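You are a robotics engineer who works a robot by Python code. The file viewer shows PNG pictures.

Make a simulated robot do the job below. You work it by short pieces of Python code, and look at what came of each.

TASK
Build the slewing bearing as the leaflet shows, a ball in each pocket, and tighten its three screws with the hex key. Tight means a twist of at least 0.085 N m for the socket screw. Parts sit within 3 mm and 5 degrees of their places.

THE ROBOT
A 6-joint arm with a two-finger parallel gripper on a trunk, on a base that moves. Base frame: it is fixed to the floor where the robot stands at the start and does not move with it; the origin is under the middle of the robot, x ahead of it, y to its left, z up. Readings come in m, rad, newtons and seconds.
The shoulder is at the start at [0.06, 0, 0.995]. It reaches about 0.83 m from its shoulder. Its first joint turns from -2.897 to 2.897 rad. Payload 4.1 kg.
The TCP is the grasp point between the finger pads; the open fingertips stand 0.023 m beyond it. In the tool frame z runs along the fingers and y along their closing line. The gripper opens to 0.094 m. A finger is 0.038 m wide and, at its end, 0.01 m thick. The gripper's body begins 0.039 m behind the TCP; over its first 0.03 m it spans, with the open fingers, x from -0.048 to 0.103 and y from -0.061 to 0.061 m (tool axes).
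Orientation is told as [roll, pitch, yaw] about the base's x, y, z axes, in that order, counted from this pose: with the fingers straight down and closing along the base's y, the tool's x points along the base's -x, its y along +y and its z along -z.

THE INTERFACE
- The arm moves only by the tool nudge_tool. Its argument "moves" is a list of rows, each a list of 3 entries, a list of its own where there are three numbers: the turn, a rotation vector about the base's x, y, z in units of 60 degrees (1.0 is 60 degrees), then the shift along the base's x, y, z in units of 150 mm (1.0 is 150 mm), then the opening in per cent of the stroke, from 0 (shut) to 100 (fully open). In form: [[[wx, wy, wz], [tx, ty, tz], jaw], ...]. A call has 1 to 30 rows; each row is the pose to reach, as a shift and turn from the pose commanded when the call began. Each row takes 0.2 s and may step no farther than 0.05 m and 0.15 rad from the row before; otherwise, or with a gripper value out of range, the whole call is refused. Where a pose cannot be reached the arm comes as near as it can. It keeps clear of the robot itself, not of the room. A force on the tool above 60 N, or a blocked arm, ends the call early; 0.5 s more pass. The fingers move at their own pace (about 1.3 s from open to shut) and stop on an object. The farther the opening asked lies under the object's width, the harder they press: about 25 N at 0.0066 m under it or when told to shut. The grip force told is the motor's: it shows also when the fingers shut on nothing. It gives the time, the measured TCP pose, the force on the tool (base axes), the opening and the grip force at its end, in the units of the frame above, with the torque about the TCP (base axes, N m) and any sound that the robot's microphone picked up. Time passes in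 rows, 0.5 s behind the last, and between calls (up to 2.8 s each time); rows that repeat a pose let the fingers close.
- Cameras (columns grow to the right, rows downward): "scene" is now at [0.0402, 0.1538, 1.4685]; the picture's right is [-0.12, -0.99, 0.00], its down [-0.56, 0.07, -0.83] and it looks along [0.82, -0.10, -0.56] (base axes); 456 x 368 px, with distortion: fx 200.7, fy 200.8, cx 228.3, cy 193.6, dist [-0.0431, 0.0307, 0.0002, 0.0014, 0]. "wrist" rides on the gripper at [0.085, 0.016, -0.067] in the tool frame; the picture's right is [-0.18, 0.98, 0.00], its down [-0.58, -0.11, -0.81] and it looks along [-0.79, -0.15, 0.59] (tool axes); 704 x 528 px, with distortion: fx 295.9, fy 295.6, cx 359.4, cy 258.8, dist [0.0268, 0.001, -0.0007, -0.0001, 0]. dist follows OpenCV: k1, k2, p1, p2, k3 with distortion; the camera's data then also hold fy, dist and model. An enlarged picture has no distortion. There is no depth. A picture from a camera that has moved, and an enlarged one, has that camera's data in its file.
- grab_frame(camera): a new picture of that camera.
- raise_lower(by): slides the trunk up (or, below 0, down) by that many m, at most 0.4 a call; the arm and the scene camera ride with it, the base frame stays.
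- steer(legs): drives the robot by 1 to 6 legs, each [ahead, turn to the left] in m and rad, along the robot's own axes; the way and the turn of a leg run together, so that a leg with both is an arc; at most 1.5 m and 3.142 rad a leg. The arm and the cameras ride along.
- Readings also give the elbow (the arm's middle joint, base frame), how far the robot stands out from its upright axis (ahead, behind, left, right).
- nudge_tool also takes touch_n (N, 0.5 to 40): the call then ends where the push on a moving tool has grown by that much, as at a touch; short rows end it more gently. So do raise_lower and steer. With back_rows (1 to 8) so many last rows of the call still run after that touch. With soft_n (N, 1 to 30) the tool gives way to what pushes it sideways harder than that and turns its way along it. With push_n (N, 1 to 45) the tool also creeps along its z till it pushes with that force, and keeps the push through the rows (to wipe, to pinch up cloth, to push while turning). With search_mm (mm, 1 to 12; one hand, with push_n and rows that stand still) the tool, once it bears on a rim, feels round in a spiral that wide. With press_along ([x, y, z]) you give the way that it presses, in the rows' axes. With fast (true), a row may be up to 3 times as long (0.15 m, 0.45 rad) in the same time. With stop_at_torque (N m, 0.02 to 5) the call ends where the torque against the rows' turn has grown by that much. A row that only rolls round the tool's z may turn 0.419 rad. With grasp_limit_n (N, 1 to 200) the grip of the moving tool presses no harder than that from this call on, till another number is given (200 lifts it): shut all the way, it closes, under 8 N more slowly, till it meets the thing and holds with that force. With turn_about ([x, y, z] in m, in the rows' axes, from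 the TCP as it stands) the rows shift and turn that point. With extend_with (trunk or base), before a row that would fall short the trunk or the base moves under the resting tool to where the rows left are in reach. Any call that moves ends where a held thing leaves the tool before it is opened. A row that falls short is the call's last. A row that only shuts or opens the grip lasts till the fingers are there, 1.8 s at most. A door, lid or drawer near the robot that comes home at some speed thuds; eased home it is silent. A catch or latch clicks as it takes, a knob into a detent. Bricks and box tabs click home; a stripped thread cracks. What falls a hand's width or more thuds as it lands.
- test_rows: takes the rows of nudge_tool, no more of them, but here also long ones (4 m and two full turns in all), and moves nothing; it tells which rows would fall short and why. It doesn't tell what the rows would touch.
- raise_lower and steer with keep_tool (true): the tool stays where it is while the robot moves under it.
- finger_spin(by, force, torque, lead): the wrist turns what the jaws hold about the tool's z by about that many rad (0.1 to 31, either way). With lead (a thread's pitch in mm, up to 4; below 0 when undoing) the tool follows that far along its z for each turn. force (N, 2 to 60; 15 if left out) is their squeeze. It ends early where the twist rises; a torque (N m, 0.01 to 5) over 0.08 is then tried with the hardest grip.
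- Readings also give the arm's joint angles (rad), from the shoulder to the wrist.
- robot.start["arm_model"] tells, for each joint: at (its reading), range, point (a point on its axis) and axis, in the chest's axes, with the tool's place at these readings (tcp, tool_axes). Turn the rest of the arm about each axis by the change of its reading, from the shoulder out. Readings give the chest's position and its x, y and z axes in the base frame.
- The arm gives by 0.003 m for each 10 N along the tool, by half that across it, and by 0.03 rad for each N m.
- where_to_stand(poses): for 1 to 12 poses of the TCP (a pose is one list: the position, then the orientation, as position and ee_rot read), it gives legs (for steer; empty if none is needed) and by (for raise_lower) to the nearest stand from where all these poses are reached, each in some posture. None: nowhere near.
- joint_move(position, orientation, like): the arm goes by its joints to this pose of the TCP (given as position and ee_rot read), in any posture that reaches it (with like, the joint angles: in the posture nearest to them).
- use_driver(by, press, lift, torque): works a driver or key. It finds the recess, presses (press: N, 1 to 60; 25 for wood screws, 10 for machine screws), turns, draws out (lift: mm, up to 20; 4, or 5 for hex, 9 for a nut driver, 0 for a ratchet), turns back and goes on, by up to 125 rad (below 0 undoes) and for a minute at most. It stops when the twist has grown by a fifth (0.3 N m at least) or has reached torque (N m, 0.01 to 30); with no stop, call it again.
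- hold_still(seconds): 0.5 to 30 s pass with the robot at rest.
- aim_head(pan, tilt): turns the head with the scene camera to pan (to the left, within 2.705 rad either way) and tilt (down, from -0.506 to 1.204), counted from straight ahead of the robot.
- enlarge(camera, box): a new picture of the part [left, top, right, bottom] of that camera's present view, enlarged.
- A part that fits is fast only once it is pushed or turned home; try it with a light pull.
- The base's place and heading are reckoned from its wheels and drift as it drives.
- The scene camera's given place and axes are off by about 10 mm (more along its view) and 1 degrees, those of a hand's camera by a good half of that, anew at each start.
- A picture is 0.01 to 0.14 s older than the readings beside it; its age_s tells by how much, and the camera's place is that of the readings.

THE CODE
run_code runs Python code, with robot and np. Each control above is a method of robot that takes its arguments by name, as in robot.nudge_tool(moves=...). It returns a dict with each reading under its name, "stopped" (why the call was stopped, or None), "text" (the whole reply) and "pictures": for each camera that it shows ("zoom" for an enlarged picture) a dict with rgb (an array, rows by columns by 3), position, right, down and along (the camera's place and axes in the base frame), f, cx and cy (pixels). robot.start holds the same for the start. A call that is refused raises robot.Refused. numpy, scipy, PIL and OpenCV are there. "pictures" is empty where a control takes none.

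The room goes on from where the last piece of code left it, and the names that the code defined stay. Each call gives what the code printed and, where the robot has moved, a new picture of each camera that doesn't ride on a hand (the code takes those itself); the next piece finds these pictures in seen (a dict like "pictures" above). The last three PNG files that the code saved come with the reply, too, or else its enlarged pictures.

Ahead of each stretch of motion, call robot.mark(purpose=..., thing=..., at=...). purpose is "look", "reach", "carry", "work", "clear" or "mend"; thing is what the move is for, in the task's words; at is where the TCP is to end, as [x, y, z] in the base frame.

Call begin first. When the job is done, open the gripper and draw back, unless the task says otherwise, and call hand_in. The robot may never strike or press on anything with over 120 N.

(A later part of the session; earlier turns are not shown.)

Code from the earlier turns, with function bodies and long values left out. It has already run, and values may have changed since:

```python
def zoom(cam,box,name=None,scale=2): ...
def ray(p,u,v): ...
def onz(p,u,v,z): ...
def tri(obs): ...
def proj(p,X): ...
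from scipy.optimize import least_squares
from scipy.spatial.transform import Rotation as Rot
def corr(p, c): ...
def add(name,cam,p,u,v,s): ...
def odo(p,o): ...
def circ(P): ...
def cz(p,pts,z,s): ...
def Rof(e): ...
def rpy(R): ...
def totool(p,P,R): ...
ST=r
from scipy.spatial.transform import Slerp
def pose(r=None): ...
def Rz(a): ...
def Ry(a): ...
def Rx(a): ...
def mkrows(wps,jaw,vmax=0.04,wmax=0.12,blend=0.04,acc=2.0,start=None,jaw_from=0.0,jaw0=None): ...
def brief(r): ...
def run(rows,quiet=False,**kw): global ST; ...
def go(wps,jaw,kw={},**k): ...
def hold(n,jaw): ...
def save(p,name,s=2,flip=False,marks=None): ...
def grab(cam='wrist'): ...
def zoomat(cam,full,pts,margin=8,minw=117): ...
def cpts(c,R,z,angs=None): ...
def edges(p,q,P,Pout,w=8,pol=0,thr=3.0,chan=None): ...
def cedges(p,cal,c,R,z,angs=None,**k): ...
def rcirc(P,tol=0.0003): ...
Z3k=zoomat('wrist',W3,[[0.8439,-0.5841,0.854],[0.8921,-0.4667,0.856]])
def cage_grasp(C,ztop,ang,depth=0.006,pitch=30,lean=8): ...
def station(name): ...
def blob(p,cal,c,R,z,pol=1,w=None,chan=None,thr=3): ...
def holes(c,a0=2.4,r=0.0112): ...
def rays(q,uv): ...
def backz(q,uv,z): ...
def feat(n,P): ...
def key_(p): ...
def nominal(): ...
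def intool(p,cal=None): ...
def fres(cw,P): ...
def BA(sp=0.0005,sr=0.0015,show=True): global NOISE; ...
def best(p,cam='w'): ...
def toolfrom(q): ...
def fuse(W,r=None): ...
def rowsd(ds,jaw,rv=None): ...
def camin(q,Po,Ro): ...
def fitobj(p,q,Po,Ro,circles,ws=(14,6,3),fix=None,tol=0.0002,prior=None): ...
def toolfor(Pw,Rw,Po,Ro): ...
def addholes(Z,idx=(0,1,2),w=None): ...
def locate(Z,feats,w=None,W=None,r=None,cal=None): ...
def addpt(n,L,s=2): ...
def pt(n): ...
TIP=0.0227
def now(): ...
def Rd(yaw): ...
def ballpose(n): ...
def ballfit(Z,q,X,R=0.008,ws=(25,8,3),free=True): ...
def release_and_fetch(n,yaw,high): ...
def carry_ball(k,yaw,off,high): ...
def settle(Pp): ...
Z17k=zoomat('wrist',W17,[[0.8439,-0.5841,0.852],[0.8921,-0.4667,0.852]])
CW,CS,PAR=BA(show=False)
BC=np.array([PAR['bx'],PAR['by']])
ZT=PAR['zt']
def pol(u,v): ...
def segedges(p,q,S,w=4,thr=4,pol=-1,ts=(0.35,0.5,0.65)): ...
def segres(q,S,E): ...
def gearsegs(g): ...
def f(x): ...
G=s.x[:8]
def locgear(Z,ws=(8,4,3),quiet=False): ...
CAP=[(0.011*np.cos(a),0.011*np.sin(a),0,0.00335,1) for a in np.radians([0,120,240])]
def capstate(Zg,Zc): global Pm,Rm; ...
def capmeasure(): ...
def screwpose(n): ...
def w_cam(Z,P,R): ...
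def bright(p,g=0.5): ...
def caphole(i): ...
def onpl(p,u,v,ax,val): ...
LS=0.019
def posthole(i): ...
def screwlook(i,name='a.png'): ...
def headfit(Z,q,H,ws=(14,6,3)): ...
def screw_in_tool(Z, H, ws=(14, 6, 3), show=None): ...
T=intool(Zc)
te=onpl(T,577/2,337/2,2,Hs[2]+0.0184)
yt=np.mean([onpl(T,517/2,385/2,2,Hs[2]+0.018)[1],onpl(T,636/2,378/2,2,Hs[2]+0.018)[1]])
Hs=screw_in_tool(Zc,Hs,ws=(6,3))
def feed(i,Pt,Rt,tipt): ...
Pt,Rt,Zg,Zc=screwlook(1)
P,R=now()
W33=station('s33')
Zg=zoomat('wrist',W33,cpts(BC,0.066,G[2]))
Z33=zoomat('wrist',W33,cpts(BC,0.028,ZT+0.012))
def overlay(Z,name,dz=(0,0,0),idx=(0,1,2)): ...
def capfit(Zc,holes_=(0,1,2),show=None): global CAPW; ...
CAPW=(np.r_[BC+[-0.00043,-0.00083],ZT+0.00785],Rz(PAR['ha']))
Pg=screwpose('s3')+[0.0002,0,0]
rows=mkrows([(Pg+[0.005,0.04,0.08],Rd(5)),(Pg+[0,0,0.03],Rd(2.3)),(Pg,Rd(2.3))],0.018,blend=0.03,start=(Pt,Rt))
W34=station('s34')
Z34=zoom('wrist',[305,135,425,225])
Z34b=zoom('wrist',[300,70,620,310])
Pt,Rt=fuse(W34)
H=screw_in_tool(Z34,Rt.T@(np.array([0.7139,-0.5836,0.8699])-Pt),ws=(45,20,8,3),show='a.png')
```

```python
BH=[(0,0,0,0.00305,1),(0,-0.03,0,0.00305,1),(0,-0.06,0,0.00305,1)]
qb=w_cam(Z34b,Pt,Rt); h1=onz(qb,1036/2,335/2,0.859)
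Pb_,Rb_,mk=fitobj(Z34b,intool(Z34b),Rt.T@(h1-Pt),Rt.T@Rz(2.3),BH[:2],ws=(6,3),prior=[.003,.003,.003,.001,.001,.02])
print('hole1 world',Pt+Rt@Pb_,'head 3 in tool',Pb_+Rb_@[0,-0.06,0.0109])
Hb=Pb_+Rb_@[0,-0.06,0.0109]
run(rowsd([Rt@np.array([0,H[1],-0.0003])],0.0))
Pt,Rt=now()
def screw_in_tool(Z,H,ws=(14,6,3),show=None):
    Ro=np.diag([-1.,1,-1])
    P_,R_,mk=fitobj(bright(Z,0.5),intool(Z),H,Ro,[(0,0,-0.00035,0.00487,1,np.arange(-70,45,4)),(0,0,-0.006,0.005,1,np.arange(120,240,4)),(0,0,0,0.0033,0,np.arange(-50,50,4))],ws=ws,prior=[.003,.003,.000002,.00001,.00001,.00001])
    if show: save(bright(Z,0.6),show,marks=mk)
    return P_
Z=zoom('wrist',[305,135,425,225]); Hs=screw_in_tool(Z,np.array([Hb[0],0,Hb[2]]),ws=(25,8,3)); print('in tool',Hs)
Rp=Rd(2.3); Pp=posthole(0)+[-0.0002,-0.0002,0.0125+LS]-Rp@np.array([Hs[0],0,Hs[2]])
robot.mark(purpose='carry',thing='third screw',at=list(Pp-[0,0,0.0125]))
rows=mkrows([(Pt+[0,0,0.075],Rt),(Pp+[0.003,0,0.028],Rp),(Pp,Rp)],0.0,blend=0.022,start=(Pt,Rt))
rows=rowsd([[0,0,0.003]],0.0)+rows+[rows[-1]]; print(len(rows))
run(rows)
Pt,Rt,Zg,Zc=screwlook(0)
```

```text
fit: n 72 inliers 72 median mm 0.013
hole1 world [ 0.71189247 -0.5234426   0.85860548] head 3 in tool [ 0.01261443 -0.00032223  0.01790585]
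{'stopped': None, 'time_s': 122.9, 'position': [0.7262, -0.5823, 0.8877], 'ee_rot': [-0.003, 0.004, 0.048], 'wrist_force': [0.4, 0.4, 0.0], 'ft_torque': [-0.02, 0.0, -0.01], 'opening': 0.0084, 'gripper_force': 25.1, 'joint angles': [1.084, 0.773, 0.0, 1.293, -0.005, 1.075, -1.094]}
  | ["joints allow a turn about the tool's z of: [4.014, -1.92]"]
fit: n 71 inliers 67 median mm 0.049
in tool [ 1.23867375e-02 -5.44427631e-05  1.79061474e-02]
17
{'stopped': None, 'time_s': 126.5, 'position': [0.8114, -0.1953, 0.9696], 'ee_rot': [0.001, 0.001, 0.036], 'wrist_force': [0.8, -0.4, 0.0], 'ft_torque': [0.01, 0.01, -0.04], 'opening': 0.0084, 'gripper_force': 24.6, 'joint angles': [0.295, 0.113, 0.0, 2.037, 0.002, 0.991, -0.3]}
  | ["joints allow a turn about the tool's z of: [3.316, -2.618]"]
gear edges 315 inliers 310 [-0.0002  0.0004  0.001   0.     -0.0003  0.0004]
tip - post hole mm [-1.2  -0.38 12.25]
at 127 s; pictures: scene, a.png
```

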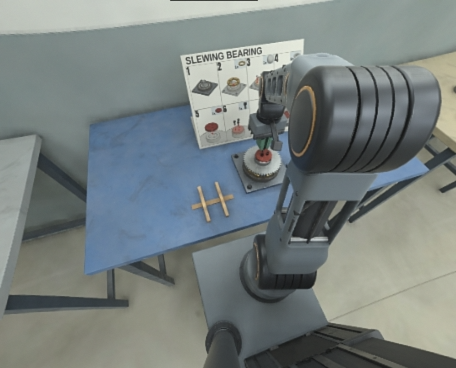

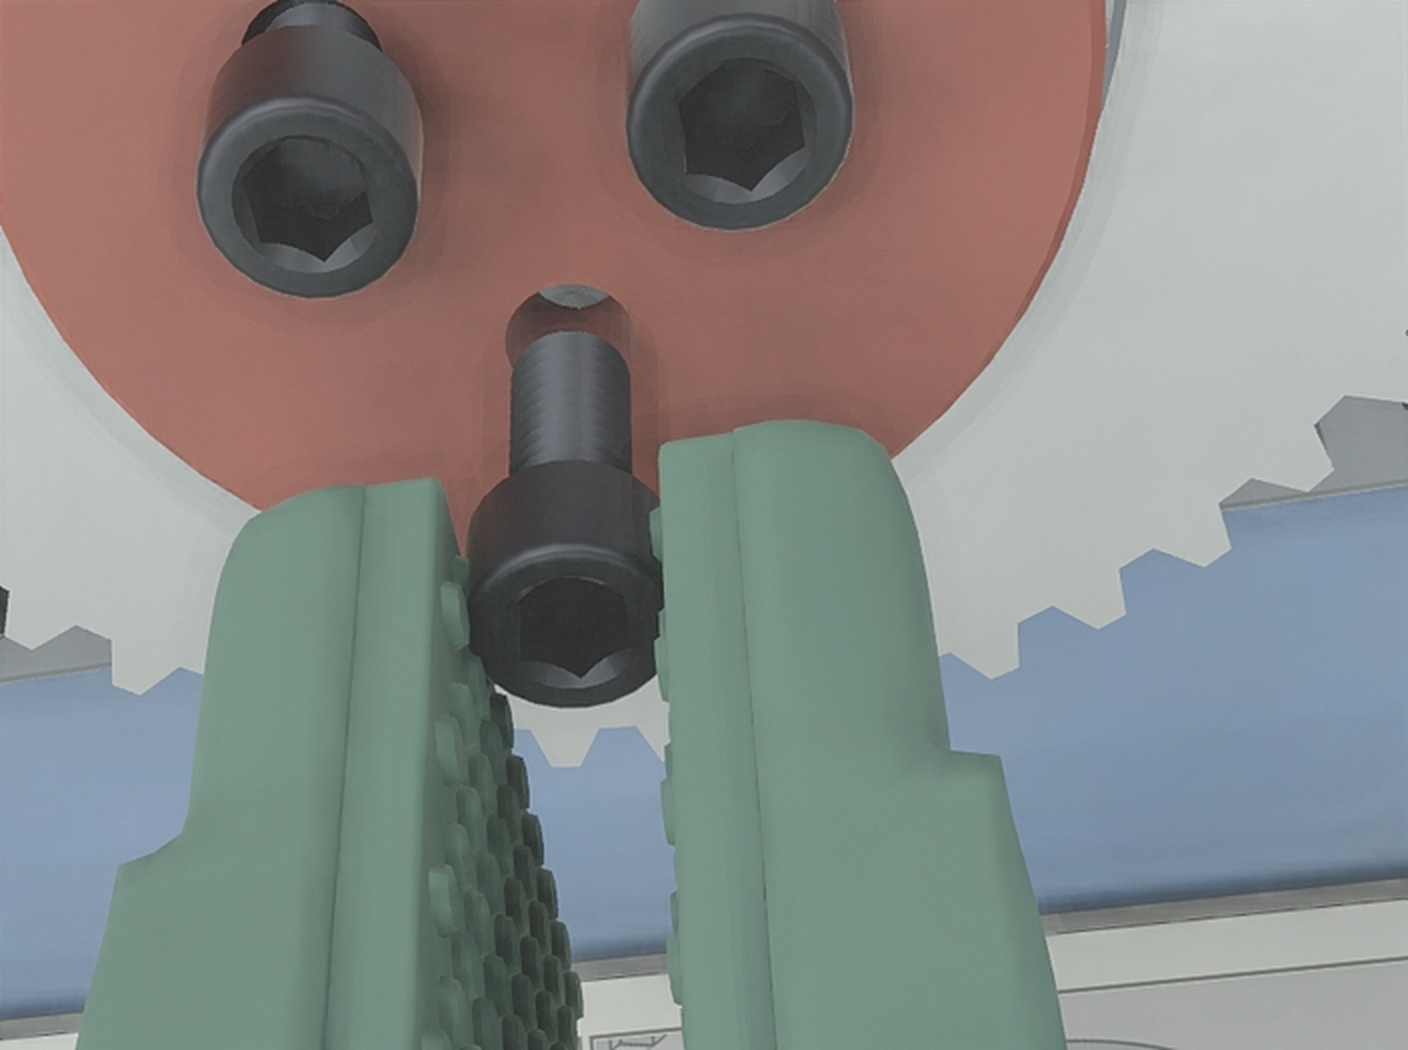

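```python
q=best(Zc); c,R_,_=cz(q,[(506,338),(568,284),(634,330),(530,297),(612,297),(513,360)],ZT+0.00785,2); print('cap hole - post hole',c-posthole(0)[:2],R_)
tip=Pt+Rt@np.array([Hs[0],0,Hs[2]+LS]); d1=np.r_[(c+posthole(0)[:2])/2-tip[:2],0]; d2=(posthole(0)-tip)*[1,1,0]; h=tip[2]-ZT; print(d1,d2,h)
run(rowsd([d1+[0,0,-(h-k)] for k in(0.0108,0.0092,0.0075,0.0055)]+[d2+[0,0,-(h-k)] for k in(0.0035,0.002,0.001,0,-0.001,-0.002)],0.0),touch_n=4)
Pt,Rt,Zg,Zc=screwlook(0)
```

```text
cap hole - post hole [-0.00016991 -0.00037935] 0.0033
[0.00112058 0.00013401 0.        ] [ 0.00120554  0.00032368 -0.        ] 0.012254819105159798
{'stopped': "stopped in row 10: the force on the tool changed by as much as was asked; the commanded pose now lies on the row's line, as far along as the tool got", 'time_s': 129.0, 'position': [0.8121, -0.1939, 0.9581], 'ee_rot': [-0.001, 0.001, 0.036], 'wrist_force': [0.7, 1.2, 1.4], 'ft_torque': [0.03, -0.02, 0.02], 'opening': 0.0084, 'gripper_force': 25.5, 'joint angles': [0.293, 0.138, 0.0, 2.051, 0.0, 0.955, -0.297]}
  | ["joints allow a turn about the tool's z of: [3.316, -2.618]", "stopped in row 10: the force on the tool changed by as much as was asked; the commanded pose now lies on the row's line, as far along as the tool got"]
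gear edges 316 inliers 311 [-0.0004 -0.0001  0.0008 -0.0011 -0.0004 -0.0004]
tip - post hole mm [ 0.28  0.08 -0.31]
at 129 s; pictures: scene, a.png
```

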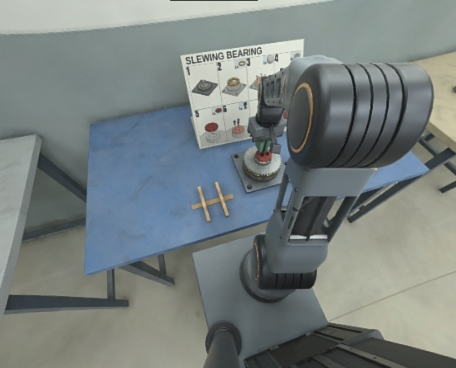

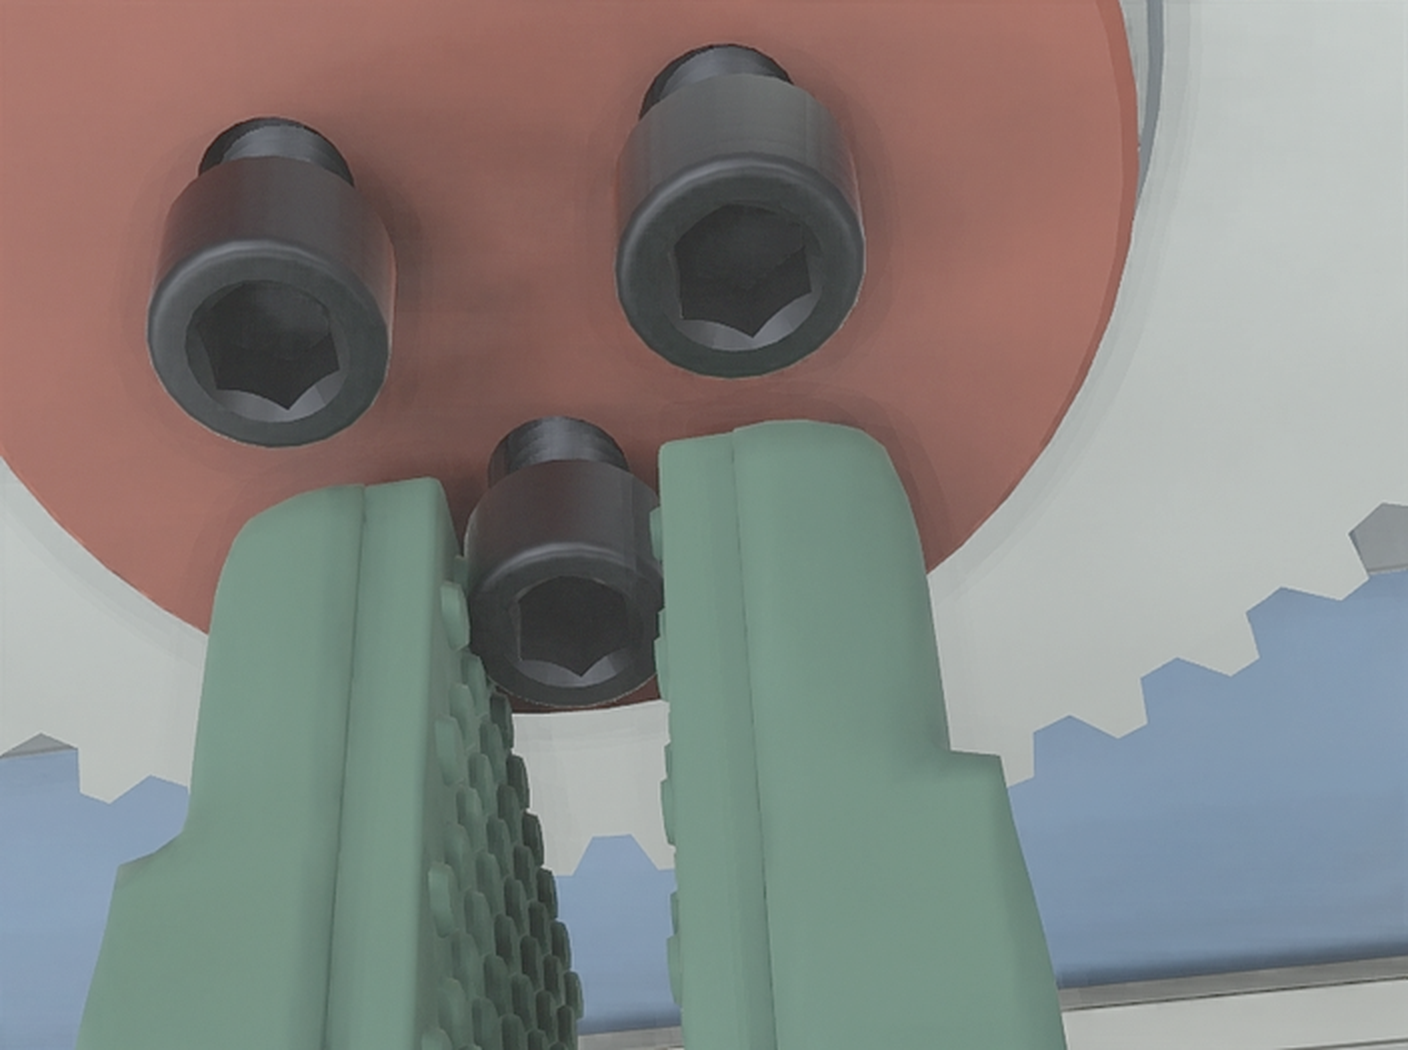

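```python
robot.mark(purpose='clear',thing='third screw',at=list(Pt+[0,0,0.035]))
run(hold(1,0.016),quiet=True)
P,R=now()
run(mkrows([(P+[0,0,0.02],R),(P+[0.003,-0.008,0.042],Rd(-8))],0.02,blend=0.008,acc=1,start=(P,R)))
W35=station('s35'); Zg=zoomat('wrist',W35,cpts(BC,0.066,G[2])); Z35=zoomat('wrist',W35,cpts(BC,0.016,ZT+0.019)); Pt,Rt=locgear(Zg)
overlay(Z35,'a.png'); save(Z17k,'b.png')
```

```text
{'stopped': None, 'time_s': 130.7, 'position': [0.8143, -0.2023, 0.9982], 'ee_rot': [0.001, -0.002, -0.146], 'wrist_force': [0.1, -0.3, 0.9], 'ft_torque': [-0.02, 0.01, 0.04], 'opening': 0.0207, 'gripper_force': 0.1, 'joint angles': [0.312, 0.093, 0.0, 1.969, 0.0, 1.079, -0.134]}
  | ["joints allow a turn about the tool's z of: [3.142, -2.793]"]
s35 cam in tool [ 0.084   0.0158 -0.067 ] [-0.7937 -0.1475  0.5902] [-0.1828  0.9832  0.    ] chest [0.3899, -0.1, 0.9953]
gear edges 339 inliers 336 [ 0.0014 -0.      0.0014 -0.0001  0.0005  0.0001]
at 131 s; pictures: scene, a.png, b.png
```

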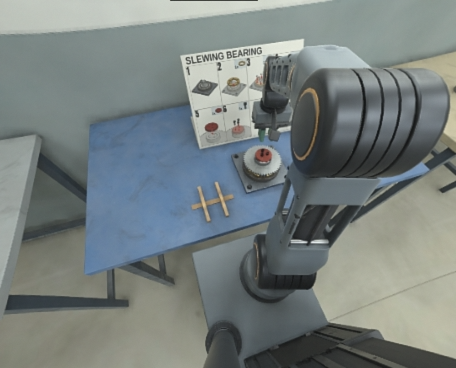

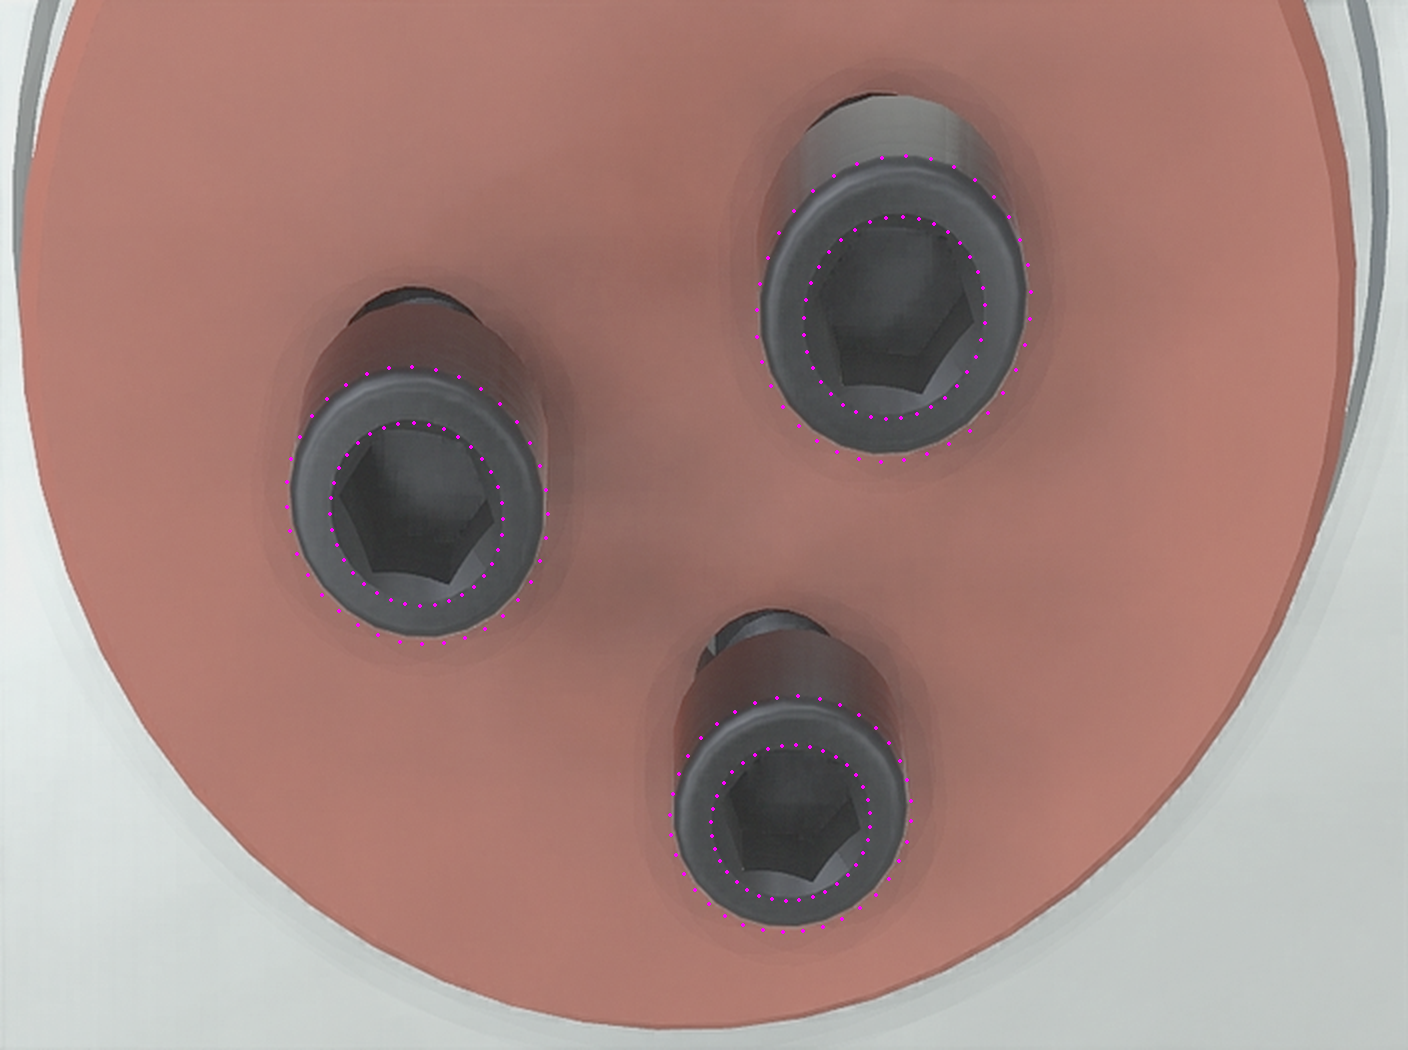

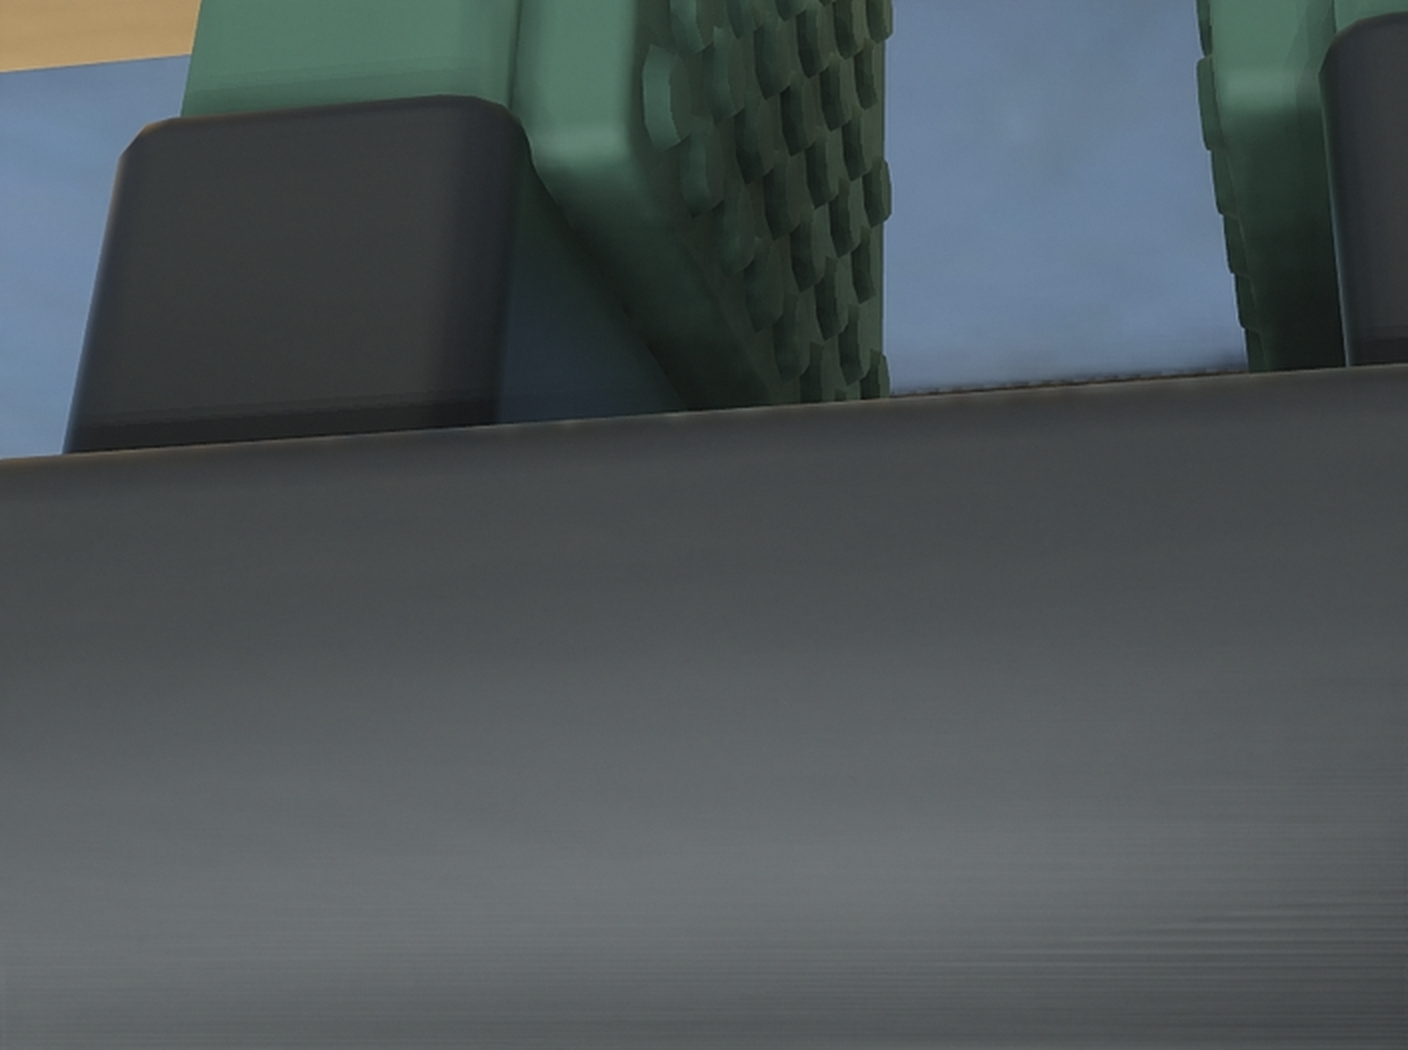

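```python
q=best(Z35); SOCK={}
for i,cs in {2:[(340,495),(373,572),(449,584),(494,521)],1:[(815,308),(842,385),(922,394),(973,320)],0:[(745,869),(813,881),(860,826)]}.items():
    B=np.array([onz(q,u/2,v/2,ZT+0.0187) for u,v in cs])[:,:2]-posthole(i)[:2]; a=np.degrees(np.arctan2(B[:,1],B[:,0])); print(i,np.hypot(*B.T).round(5),a.round(1)); SOCK[i]=float(np.mean((a+30)%60-30))
print(SOCK)
c=onz(q,922/2,394/2,ZT+0.0187)
for dz in (0.003,0.0035,0.004): print(dz,(onz(q,917/2,357/2,ZT+0.019-dz)-c).round(5))
q=best(Z3k); zp=0.853
for n,(u,v,z) in dict(plFR=(155,405,zp),plFL=(1110,233,zp),plBL=(1269,643,zp),plBR=(402,783,zp),tip_top_near=(425,629,zp+0.005),tip_top_far=(437,651,zp+0.005),five=(795,576,zp+0.005),short_top_a=(1029,245,zp+0.005),short_top_b=(1054,241,zp+0.005),long_top_far_end=(1080,530,zp+0.005),
   b1_near=(444,378,zp),b1_far=(548,560,zp),b1_top=(424,428,zp+0.01),b2_top_near=(906,343,zp+0.01),b2_top_far=(988,533,zp+0.01),b2_base=(920,290,zp),b3=(534,690,zp),b3top=(517,738,zp+0.01)).items(): print(n,onz(q,u/2,v/2,z).round(4))
```

```text
2 [0.00295 0.00285 0.00285 0.00296] [-120.7  -58.5    4.1   65.5]
1 [0.00288 0.00288 0.00287 0.00292] [-113.8  -55.9    7.    69.1]
0 [0.00277 0.00283 0.00293] [-59.4   3.7  66.7]
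{2: 2.6148308536364926, 1: 6.61616047760088, 0: 3.6866836660802513}
0.003 [-0.00019  0.      -0.0027 ]
0.0035 [ 1.0e-05 -2.0e-05 -3.2e-03]
0.004 [ 2.1e-04 -5.0e-05 -3.7e-03]
plFR [ 0.8443 -0.5825  0.853 ]
plFL [ 0.8395 -0.4679  0.853 ]
plBL [ 0.8936 -0.4662  0.853 ]
plBR [ 0.8985 -0.5804  0.853 ]
tip_top_near [ 0.8739 -0.5635  0.858 ]
tip_top_far [ 0.877  -0.5636  0.858 ]
five [ 0.8731 -0.5169  0.858 ]
short_top_a [ 0.8368 -0.4753  0.858 ]
short_top_b [ 0.8367 -0.4725  0.858 ]
long_top_far_end [ 0.8718 -0.4817  0.858 ]
b1_near [ 0.8458 -0.5482  0.853 ]
b1_far [ 0.8701 -0.5474  0.853 ]
b1_top [ 0.8455 -0.5479  0.863 ]
b2_top_near [ 0.8432 -0.4908  0.863 ]
b2_top_far [ 0.8674 -0.4904  0.863 ]
b2_base [ 0.843  -0.4909  0.853 ]
b3 [ 0.8875 -0.5575  0.853 ]
b3top [ 0.8869 -0.557   0.863 ]
at 131 s; pictures: none, as the robot has not moved
```

```python
def Rh(az,down=0):  # level hand, tool z along azimuth az, camera up
    z=Rz(az)@Ry(down)@np.array([1.,0,0]); x=Rz(az)@Ry(down)@np.array([0,0,1.]); return np.c_[x,np.cross(z,x),z]
def rawrows(poses,jaw,start=None):
    P0,Rr=start or pose(); j=jaw/0.0941*100
    return [[[float(x) for x in Rot.from_matrix(R@Rr.T).as_rotvec()/(np.pi/3)],[float(x) for x in (np.array(P)-P0)/0.15],j] for P,R in poses]
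AM=robot.start['arm_model']; JI=[0,1,3,4,5,6]
def fk(q,chest=None):
    R=np.eye(3); t=np.zeros(3); pts=[]
    for j,a in zip(JI,q):
        ax=np.array(AM['axis'][j]); ax=ax/np.linalg.norm(ax); p=np.array(AM['point'][j]); Rj=Rot.from_rotvec(ax*(a-AM['at'][j])).as_matrix()
        pts.append(R@p+t); t=R@(p-Rj@p)+t; R=R@Rj
    C=np.array(ST['chest axes']).T; c=np.array(ST['chest position'])+(0 if chest is None else chest)
    return c+C@(R@np.array(AM['tcp'])+t),C@R@np.array(AM['tool_axes']).T,[c+C@p for p in pts]
def ik(P,R,q0,chest=None):
    s=least_squares(lambda q:np.r_[(fk(q,chest)[0]-P)*10,Rot.from_matrix(fk(q,chest)[1]@R.T).as_rotvec()],q0); return s.x,s.cost
qn=np.array(ST['joint angles'])[JI]; print(fk(qn)[0],Pt)
KT=np.array([0.8754,-0.5636,0.8555]); KD=Rz(92.8)@np.array([1.,0,0])
Pk_=KT+KD*0.041+[0,0,-0.002+TIP]; Rk_=Rd(-87.2)
qk,c=ik(Pk_,Rk_,np.array([0.8,0.9,1.0,0,1.2,0.7])); print('key',qk.round(2),c)
for az in (33.7,63.7,93.7):
    R=Rh(az); P=posthole(0)+[0,0,0.019+0.038]-R[:,2]*0.0205
    for dz in (0,0.08):
        q=qk.copy(); sl=Slerp([0,1],Rot.from_matrix([Rk_,R])); out=[]
        for t in np.linspace(0,1,11):
            q,c=ik((1-t)*(Pk_+[-0.03,0.03,0.10])+t*(P+[0,0,0.03]),sl(t).as_matrix(),q,np.array([0,0,dz])); out.append(q)
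        q,c=ik(P,R,q,np.array([0,0,dz])); q2,c2=ik(P-R[:,2]*0.015,R,q,np.array([0,0,dz]))
        print(az,dz,q.round(2),'back',q2.round(2),'max|j6|',np.abs(np.array(out)[:,4]).max().round(2),'elbow',fk(q,np.array([0,0,dz]))[2][2].round(3))
    print(robot.test_rows(moves=rawrows([(Pk_+[-0.02,0.02,0.05],Rk_),(Pk_,Rk_),(Pk_+[-0.03,0.03,0.10],Rk_),(P+[0,0,0.03],R),(P,R),(P-R[:,2]*0.015,R)],0.02))['text'])
```

```text
[ 0.8145478  -0.20231238  0.99888868] [ 0.81527954 -0.20246291  0.99887025]
key [ 0.82  0.95  1.02 -0.    1.18  0.74] 8.900459486776158e-19
33.7 0 [0.87 0.31 2.49 1.71 1.52 0.34] back [0.93 0.3  2.49 1.66 1.54 0.34] max|j6| 1.51 elbow [ 0.536 -0.194  1.282]
33.7 0.08 [0.87 0.61 2.43 1.71 1.56 0.09] back [0.93 0.61 2.44 1.66 1.56 0.09] max|j6| 1.54 elbow [ 0.59  -0.254  1.31 ]
every row is in reach
63.7 0 [0.84 0.5  2.13 1.27 1.74 0.49] back [0.88 0.51 2.11 1.23 1.76 0.5 ] max|j6| 1.76 elbow [ 0.575 -0.229  1.252]
63.7 0.08 [0.84 0.73 2.08 1.24 1.68 0.31] back [0.88 0.74 2.06 1.21 1.7  0.32] max|j6| 1.7 elbow [ 0.612 -0.268  1.284]
every row is in reach
93.7 0 [0.71 0.68 1.77 0.95 2.02 0.54] back [0.74 0.71 1.73 0.94 2.04 0.55] max|j6| 2.05 elbow [ 0.624 -0.24   1.215]
93.7 0.08 [0.71 0.87 1.73 0.9  1.93 0.41] back [0.74 0.89 1.68 0.89 1.95 0.43] max|j6| 1.96 elbow [ 0.654 -0.263  1.248]
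would fall short: row 4, 6 (row 4: joint 5 at its end (1 is at the shoulder); short by 0.023 m and 0.14 rad; the last pose is in reach with the trunk moved by 0.05 m; with extend_with the robot looks for a place from which the rows are in reach)
at 131 s; pictures: scene
```

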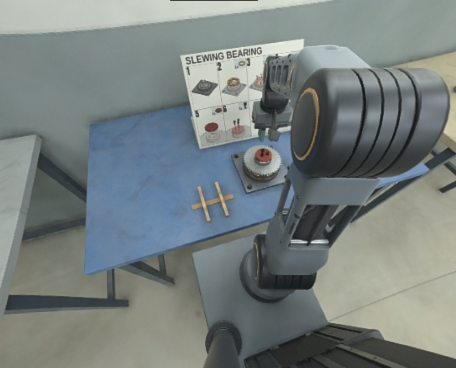

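```python
robot.mark(purpose='reach',thing='hex key',at=list(Pk_))
Ppre=Pk_+[0,0.004,0.032]
run(mkrows([(Pk_+[-0.025,0.04,0.09],Rd(-80)),(Ppre,Rk_)],0.022,blend=0.04,start=(Pt,Rt)))
W36=station('s36'); Z36=zoom('wrist',[210,0,560,262]); save(Z36,'a.png'); Z36t=zoom('wrist',[300,150,440,255]); save(bright(Z36t,0.7),'b.png')
```

```text
{'stopped': None, 'time_s': 133.9, 'position': [0.8729, -0.519, 0.9088], 'ee_rot': [0.002, 0.0, -1.52], 'wrist_force': [0.3, -0.5, -0.7], 'ft_torque': [0.05, 0.01, 0.02], 'opening': 0.0223, 'gripper_force': 0.1, 'joint angles': [0.819, 0.894, 0.0, 1.016, 0.002, 1.23, 0.735]}
  | ["joints allow a turn about the tool's z of: [2.269, -3.665]"]
s36 cam in tool [ 0.0852  0.0151 -0.0663] [-0.7925 -0.1469  0.5918] [-1.824e-01  9.832e-01 -1.000e-04] chest [0.3899, -0.1001, 0.9953]
at 134 s; pictures: scene, a.png, b.png
```

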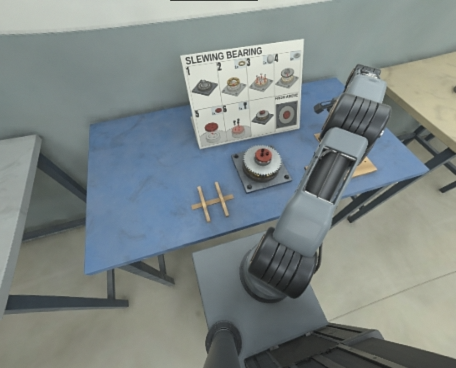

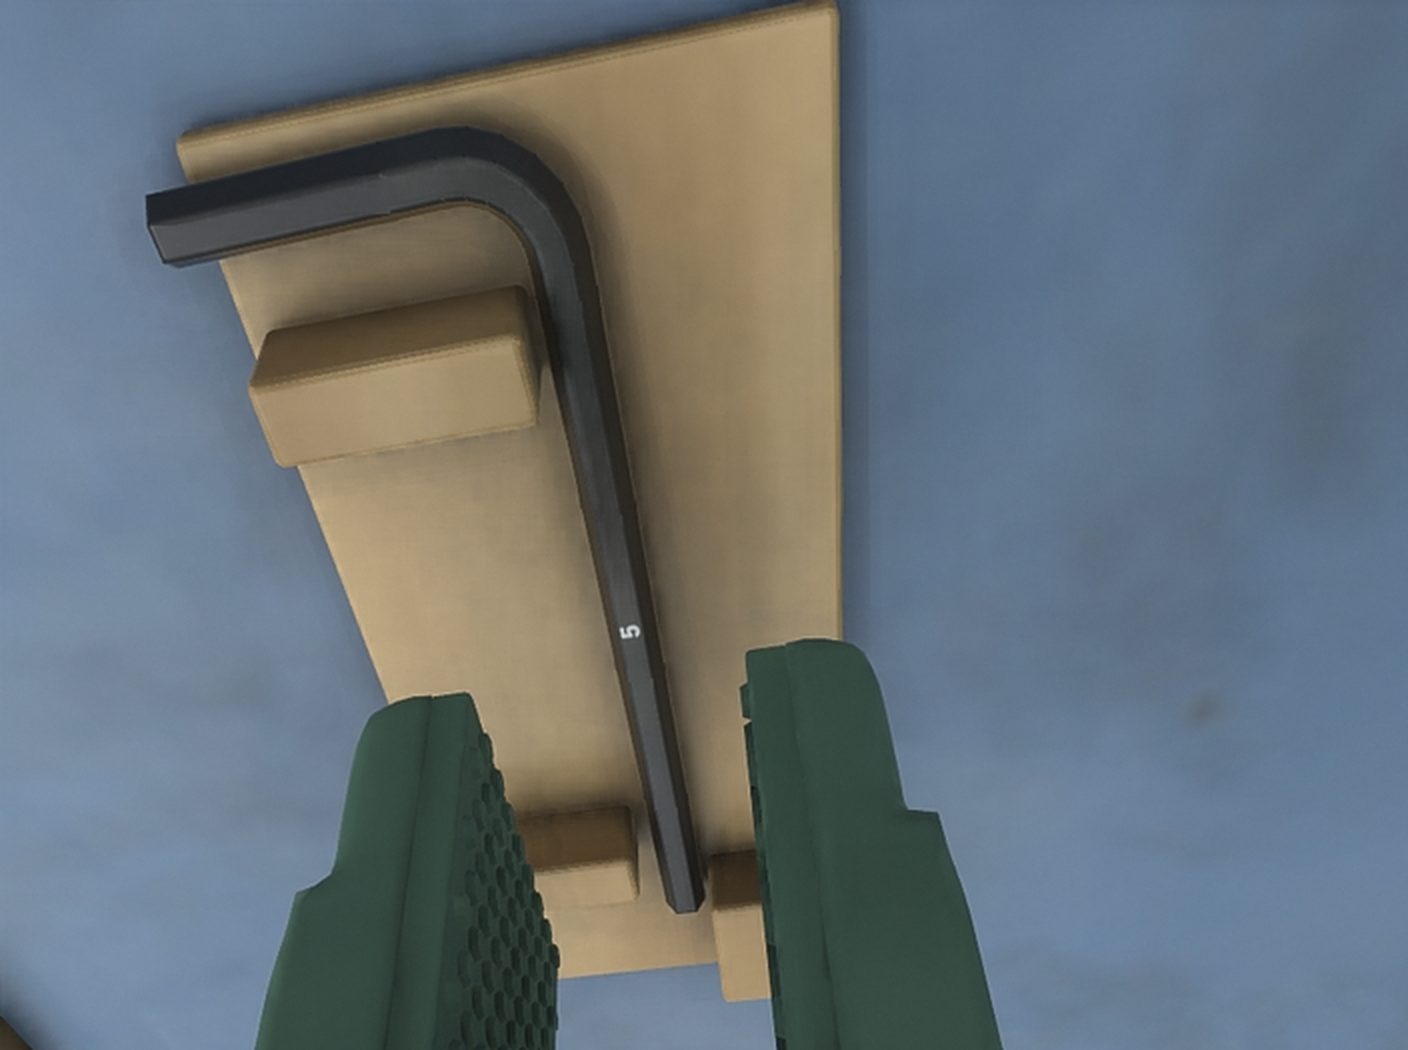

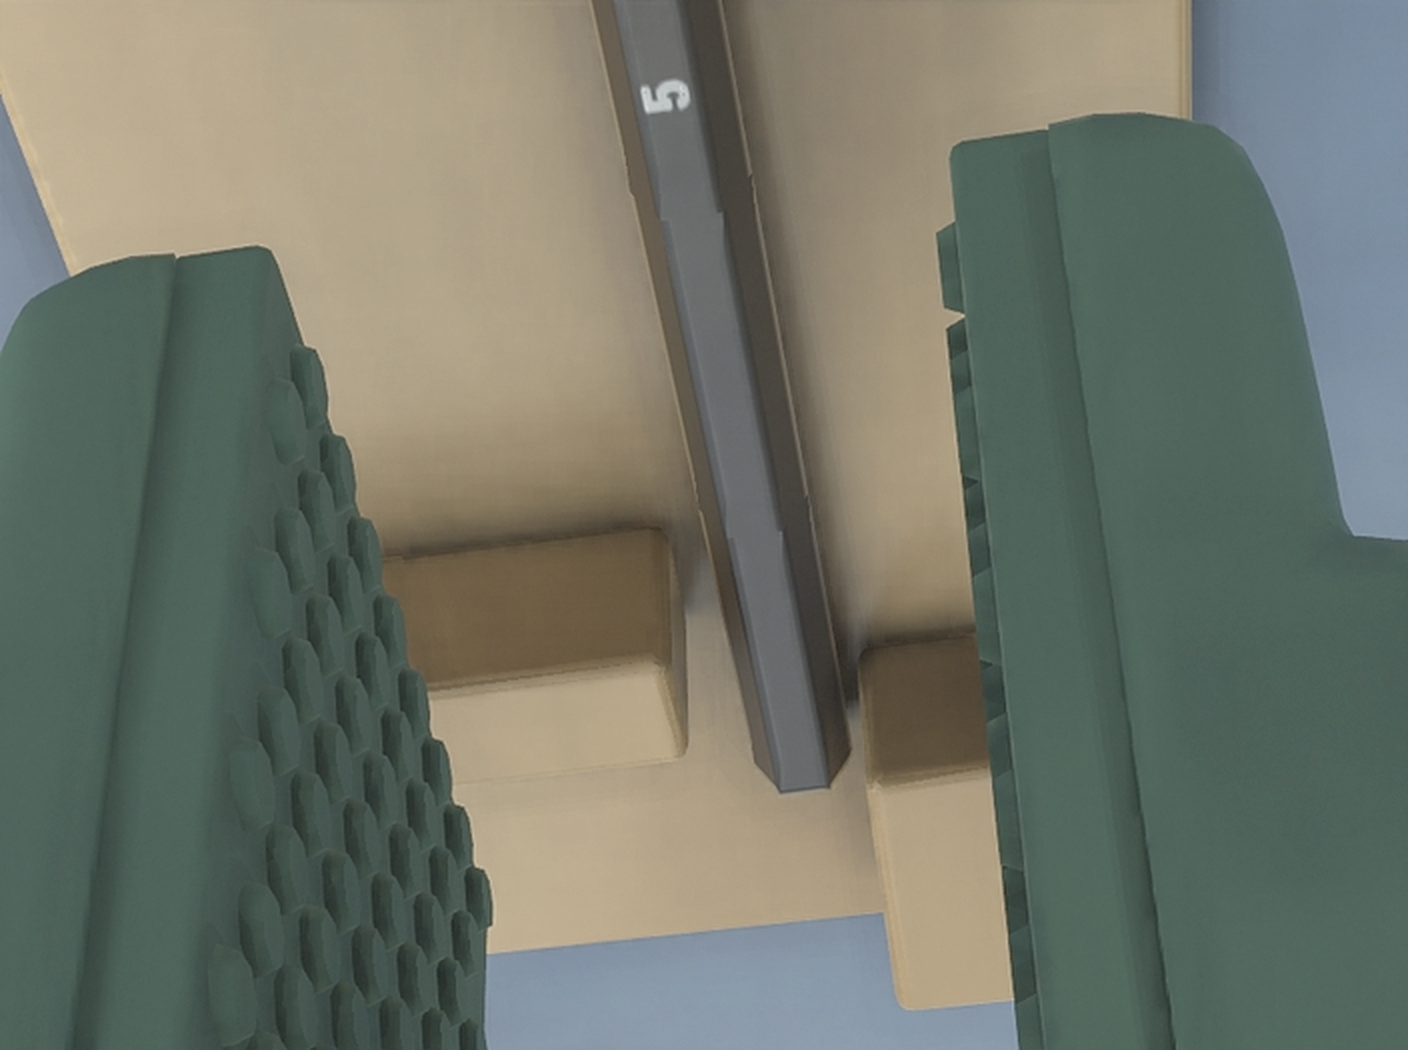

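```python
Pt,Rt=fuse(W36); qa=w_cam(Z36,Pt,Rt); qt=w_cam(Z36t,Pt,Rt); q3=best(Z3k)
def tr(*L): X,res=tri([(q,(u+.5)/2-.5,(v+.5)/2-.5) for q,u,v in L]); return X.round(5),res
K5=tr((qt,666,96),(q3,795,576)); print('five',K5)
print('tip top -x',tr((qt,781,792),(q3,425,629)),'+x',tr((qt,830,787),(q3,437,651)))
print('short top',tr((qa,165,262),(q3,1029,246)),tr((qa,149,228),(q3,1054,241)))
print('plate BL',tr((qa,836,12),(q3,1268,643)),'FL',tr((qa,178,146),(q3,1110,233)))
zk=K5[0][2]
for n,(q,u,v,z) in dict(tipA=(qt,781,792,zk),tipB=(qt,830,787,zk),cornA=(qt,754,758,zk-.0025),cornB=(qt,851,750,zk-.0025),five=(qt,666,96,zk),longA=(qa,557,335,zk),longB=(qa,587,330,zk),sA=(qa,165,262,zk),sB=(qa,149,228,zk),sC=(qa,382,178,zk),sD=(qa,388,213,zk),
   b1=(qt,660,527,zk-.005),b1top=(qt,660,660,zk+.005),b2top=(qa,532,424,zk+.005),b2top2=(qa,283,466,zk+.005),b3=(qt,865,650,zk-.005)).items(): print(n,onz(q,u/2,v/2,z).round(5))
```

```text
five (array([ 0.87253, -0.5165 ,  0.85858]), array([0.0002, 0.0002]))
tip top -x (array([ 0.87399, -0.56372,  0.85787]), array([0.0001, 0.0001])) +x (array([ 0.87686, -0.56352,  0.85812]), array([0., 0.]))
short top (array([ 0.83686, -0.47528,  0.85795]), array([0.0001, 0.0001])) (array([ 0.83666, -0.4725 ,  0.85804]), array([0., 0.]))
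plate BL (array([ 0.89397, -0.46669,  0.85237]), array([0.0001, 0.0001])) FL (array([ 0.83968, -0.46839,  0.85265]), array([0.0003, 0.0003]))
tipA [ 0.87409 -0.56311  0.85858]
tipB [ 0.87689 -0.56303  0.85858]
cornA [ 0.87265 -0.56281  0.85608]
cornB [ 0.87822 -0.56283  0.85608]
five [ 0.8725  -0.51632  0.85858]
longA [ 0.86931 -0.48494  0.85858]
longB [ 0.87201 -0.48486  0.85858]
sA [ 0.83714 -0.47497  0.85858]
sB [ 0.83688 -0.47236  0.85858]
sC [ 0.85712 -0.4713   0.85858]
sD [ 0.85694 -0.47378  0.85858]
b1 [ 0.869   -0.54666  0.85358]
b1top [ 0.86889 -0.54651  0.86358]
b2top [ 0.86634 -0.48999  0.86358]
b2top2 [ 0.84275 -0.49095  0.86358]
b3 [ 0.87944 -0.55739  0.85358]
at 134 s; pictures: none, as the robot has not moved
```

```python
KT=np.array([0.87545,-0.5636,0.8556]); KAZ=93.5; KD=Rz(KAZ)@np.array([1.,0,0]); KL=0.0919
Pk_=KT+KD*0.042+[0,0,-0.0025+TIP]; Rk_=Rd(KAZ-180)
robot.mark(purpose='reach',thing='hex key',at=list(Pk_))
rows=rawrows([(Pk_+[0,0,h],Rk_) for h in(0.026,0.019,0.012,0.007,0.004,0.002,0.001,0,-0.001,-0.002)],0.014,start=(Pt,Rt))
run(rows,touch_n=3)
W37=station('s37'); Z37=zoom('wrist',[150,0,510,270]); save(bright(Z37,0.7),'a.png'); Pt,Rt=fuse(W37); print(Pt-Pk_)
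```

```text
{'stopped': "stopped in row 10: the force on the tool changed by as much as was asked; the commanded pose now lies on the row's line, as far along as the tool got", 'time_s': 136.9, 'position': [0.8737, -0.5231, 0.8762], 'ee_rot': [0.002, -0.002, -1.51], 'wrist_force': [-0.4, -0.1, 0.7], 'ft_torque': [0.0, 0.01, 0.0], 'opening': 0.0145, 'gripper_force': 0.0, 'joint angles': [0.82, 0.944, 0.0, 1.021, 0.002, 1.175, 0.723]}
  | ["joints allow a turn about the tool's z of: [2.269, -3.665]", "stopped in row 10: the force on the tool changed by as much as was asked; the commanded pose now lies on the row's line, as far along as the tool got"]
s37 cam in tool [ 0.0865  0.0151 -0.0664] [-0.7921 -0.1483  0.5921] [-1.837e-01  9.830e-01  4.000e-04] chest [0.3899, -0.1, 0.9953]
[ 0.00046405 -0.0005156   0.00026924]
at 137 s; pictures: scene, a.png
```

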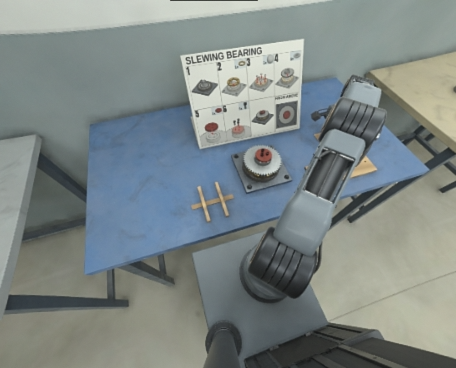

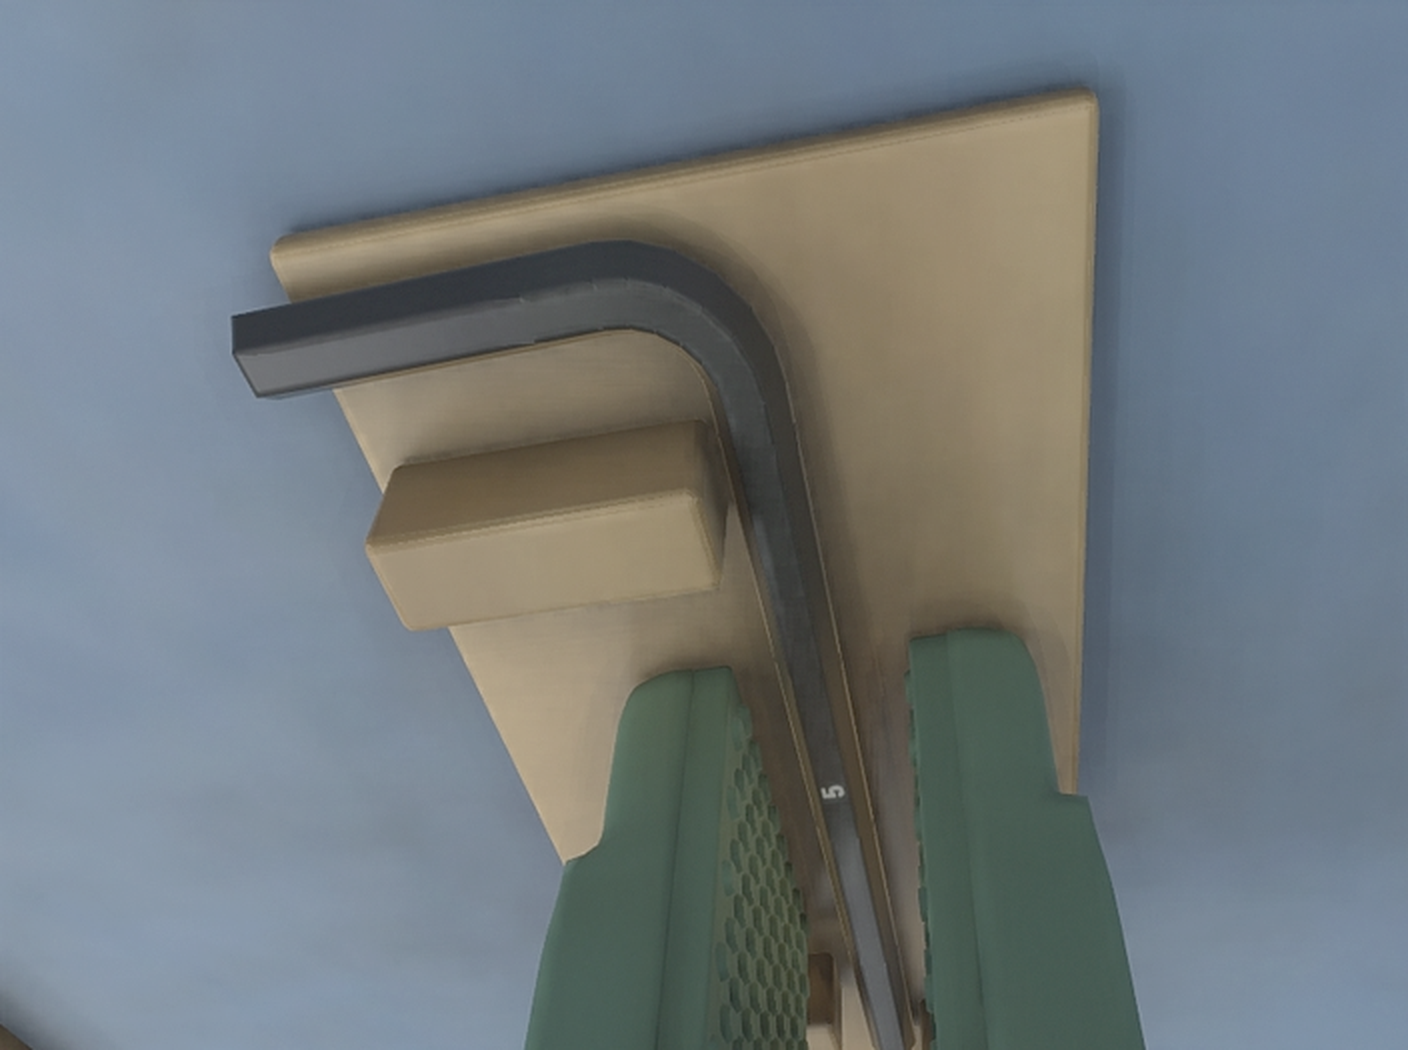

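```python
Z37b=zoom('wrist',[310,170,450,275])
Rkey_w=Rz(KAZ); Pkey=Rt.T@(KT-Pt); Rkey=Rt.T@Rkey_w; print('key in tool before',Pkey)
run(hold(1,0.0))
Z38=zoom('wrist',[150,0,510,270])
robot.mark(purpose='carry',thing='hex key',at=[0.782,-0.206,0.978])
run(rowsd([[0,0,0.002],[0,0,0.008],[-0.001,0,0.017],[-0.003,0.002,0.026]],0.0))
W39=station('s39'); Z39=zoom('wrist',[150,0,510,270]); save(bright(Z38,0.7),'a.png'); save(bright(Z39,0.7),'b.png')
```

```text
key in tool before [-0.0414259  -0.0004671   0.02053138]
{'stopped': None, 'time_s': 137.7, 'position': [0.8736, -0.5231, 0.8762], 'ee_rot': [0.002, -0.002, -1.51], 'wrist_force': [0.4, 0.1, 0.9], 'ft_torque': [-0.01, 0.02, 0.01], 'opening': 0.0047, 'gripper_force': 25.5, 'joint angles': [0.82, 0.944, 0.0, 1.021, 0.002, 1.175, 0.723]}
  | ['mean force: [0.41, -0.17, 0.46]', "joints allow a turn about the tool's z of: [2.269, -3.665]"]
{'stopped': None, 'time_s': 138.9, 'position': [0.8697, -0.5201, 0.9022], 'ee_rot': [0.004, -0.004, -1.51], 'wrist_force': [0.2, -0.7, 0.2], 'ft_torque': [0.02, 0.0, 0.01], 'opening': 0.0047, 'gripper_force': 25.0, 'joint angles': [0.822, 0.895, 0.0, 1.03, 0.002, 1.213, 0.721]}
  | ["joints allow a turn about the tool's z of: [2.269, -3.665]"]
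s39 cam in tool [ 0.0851  0.0174 -0.0672] [-0.7919 -0.1477  0.5925] [-0.1823  0.9832  0.0014] chest [0.3898, -0.0999, 0.9953]
at 139 s; pictures: scene, a.png, b.png
```

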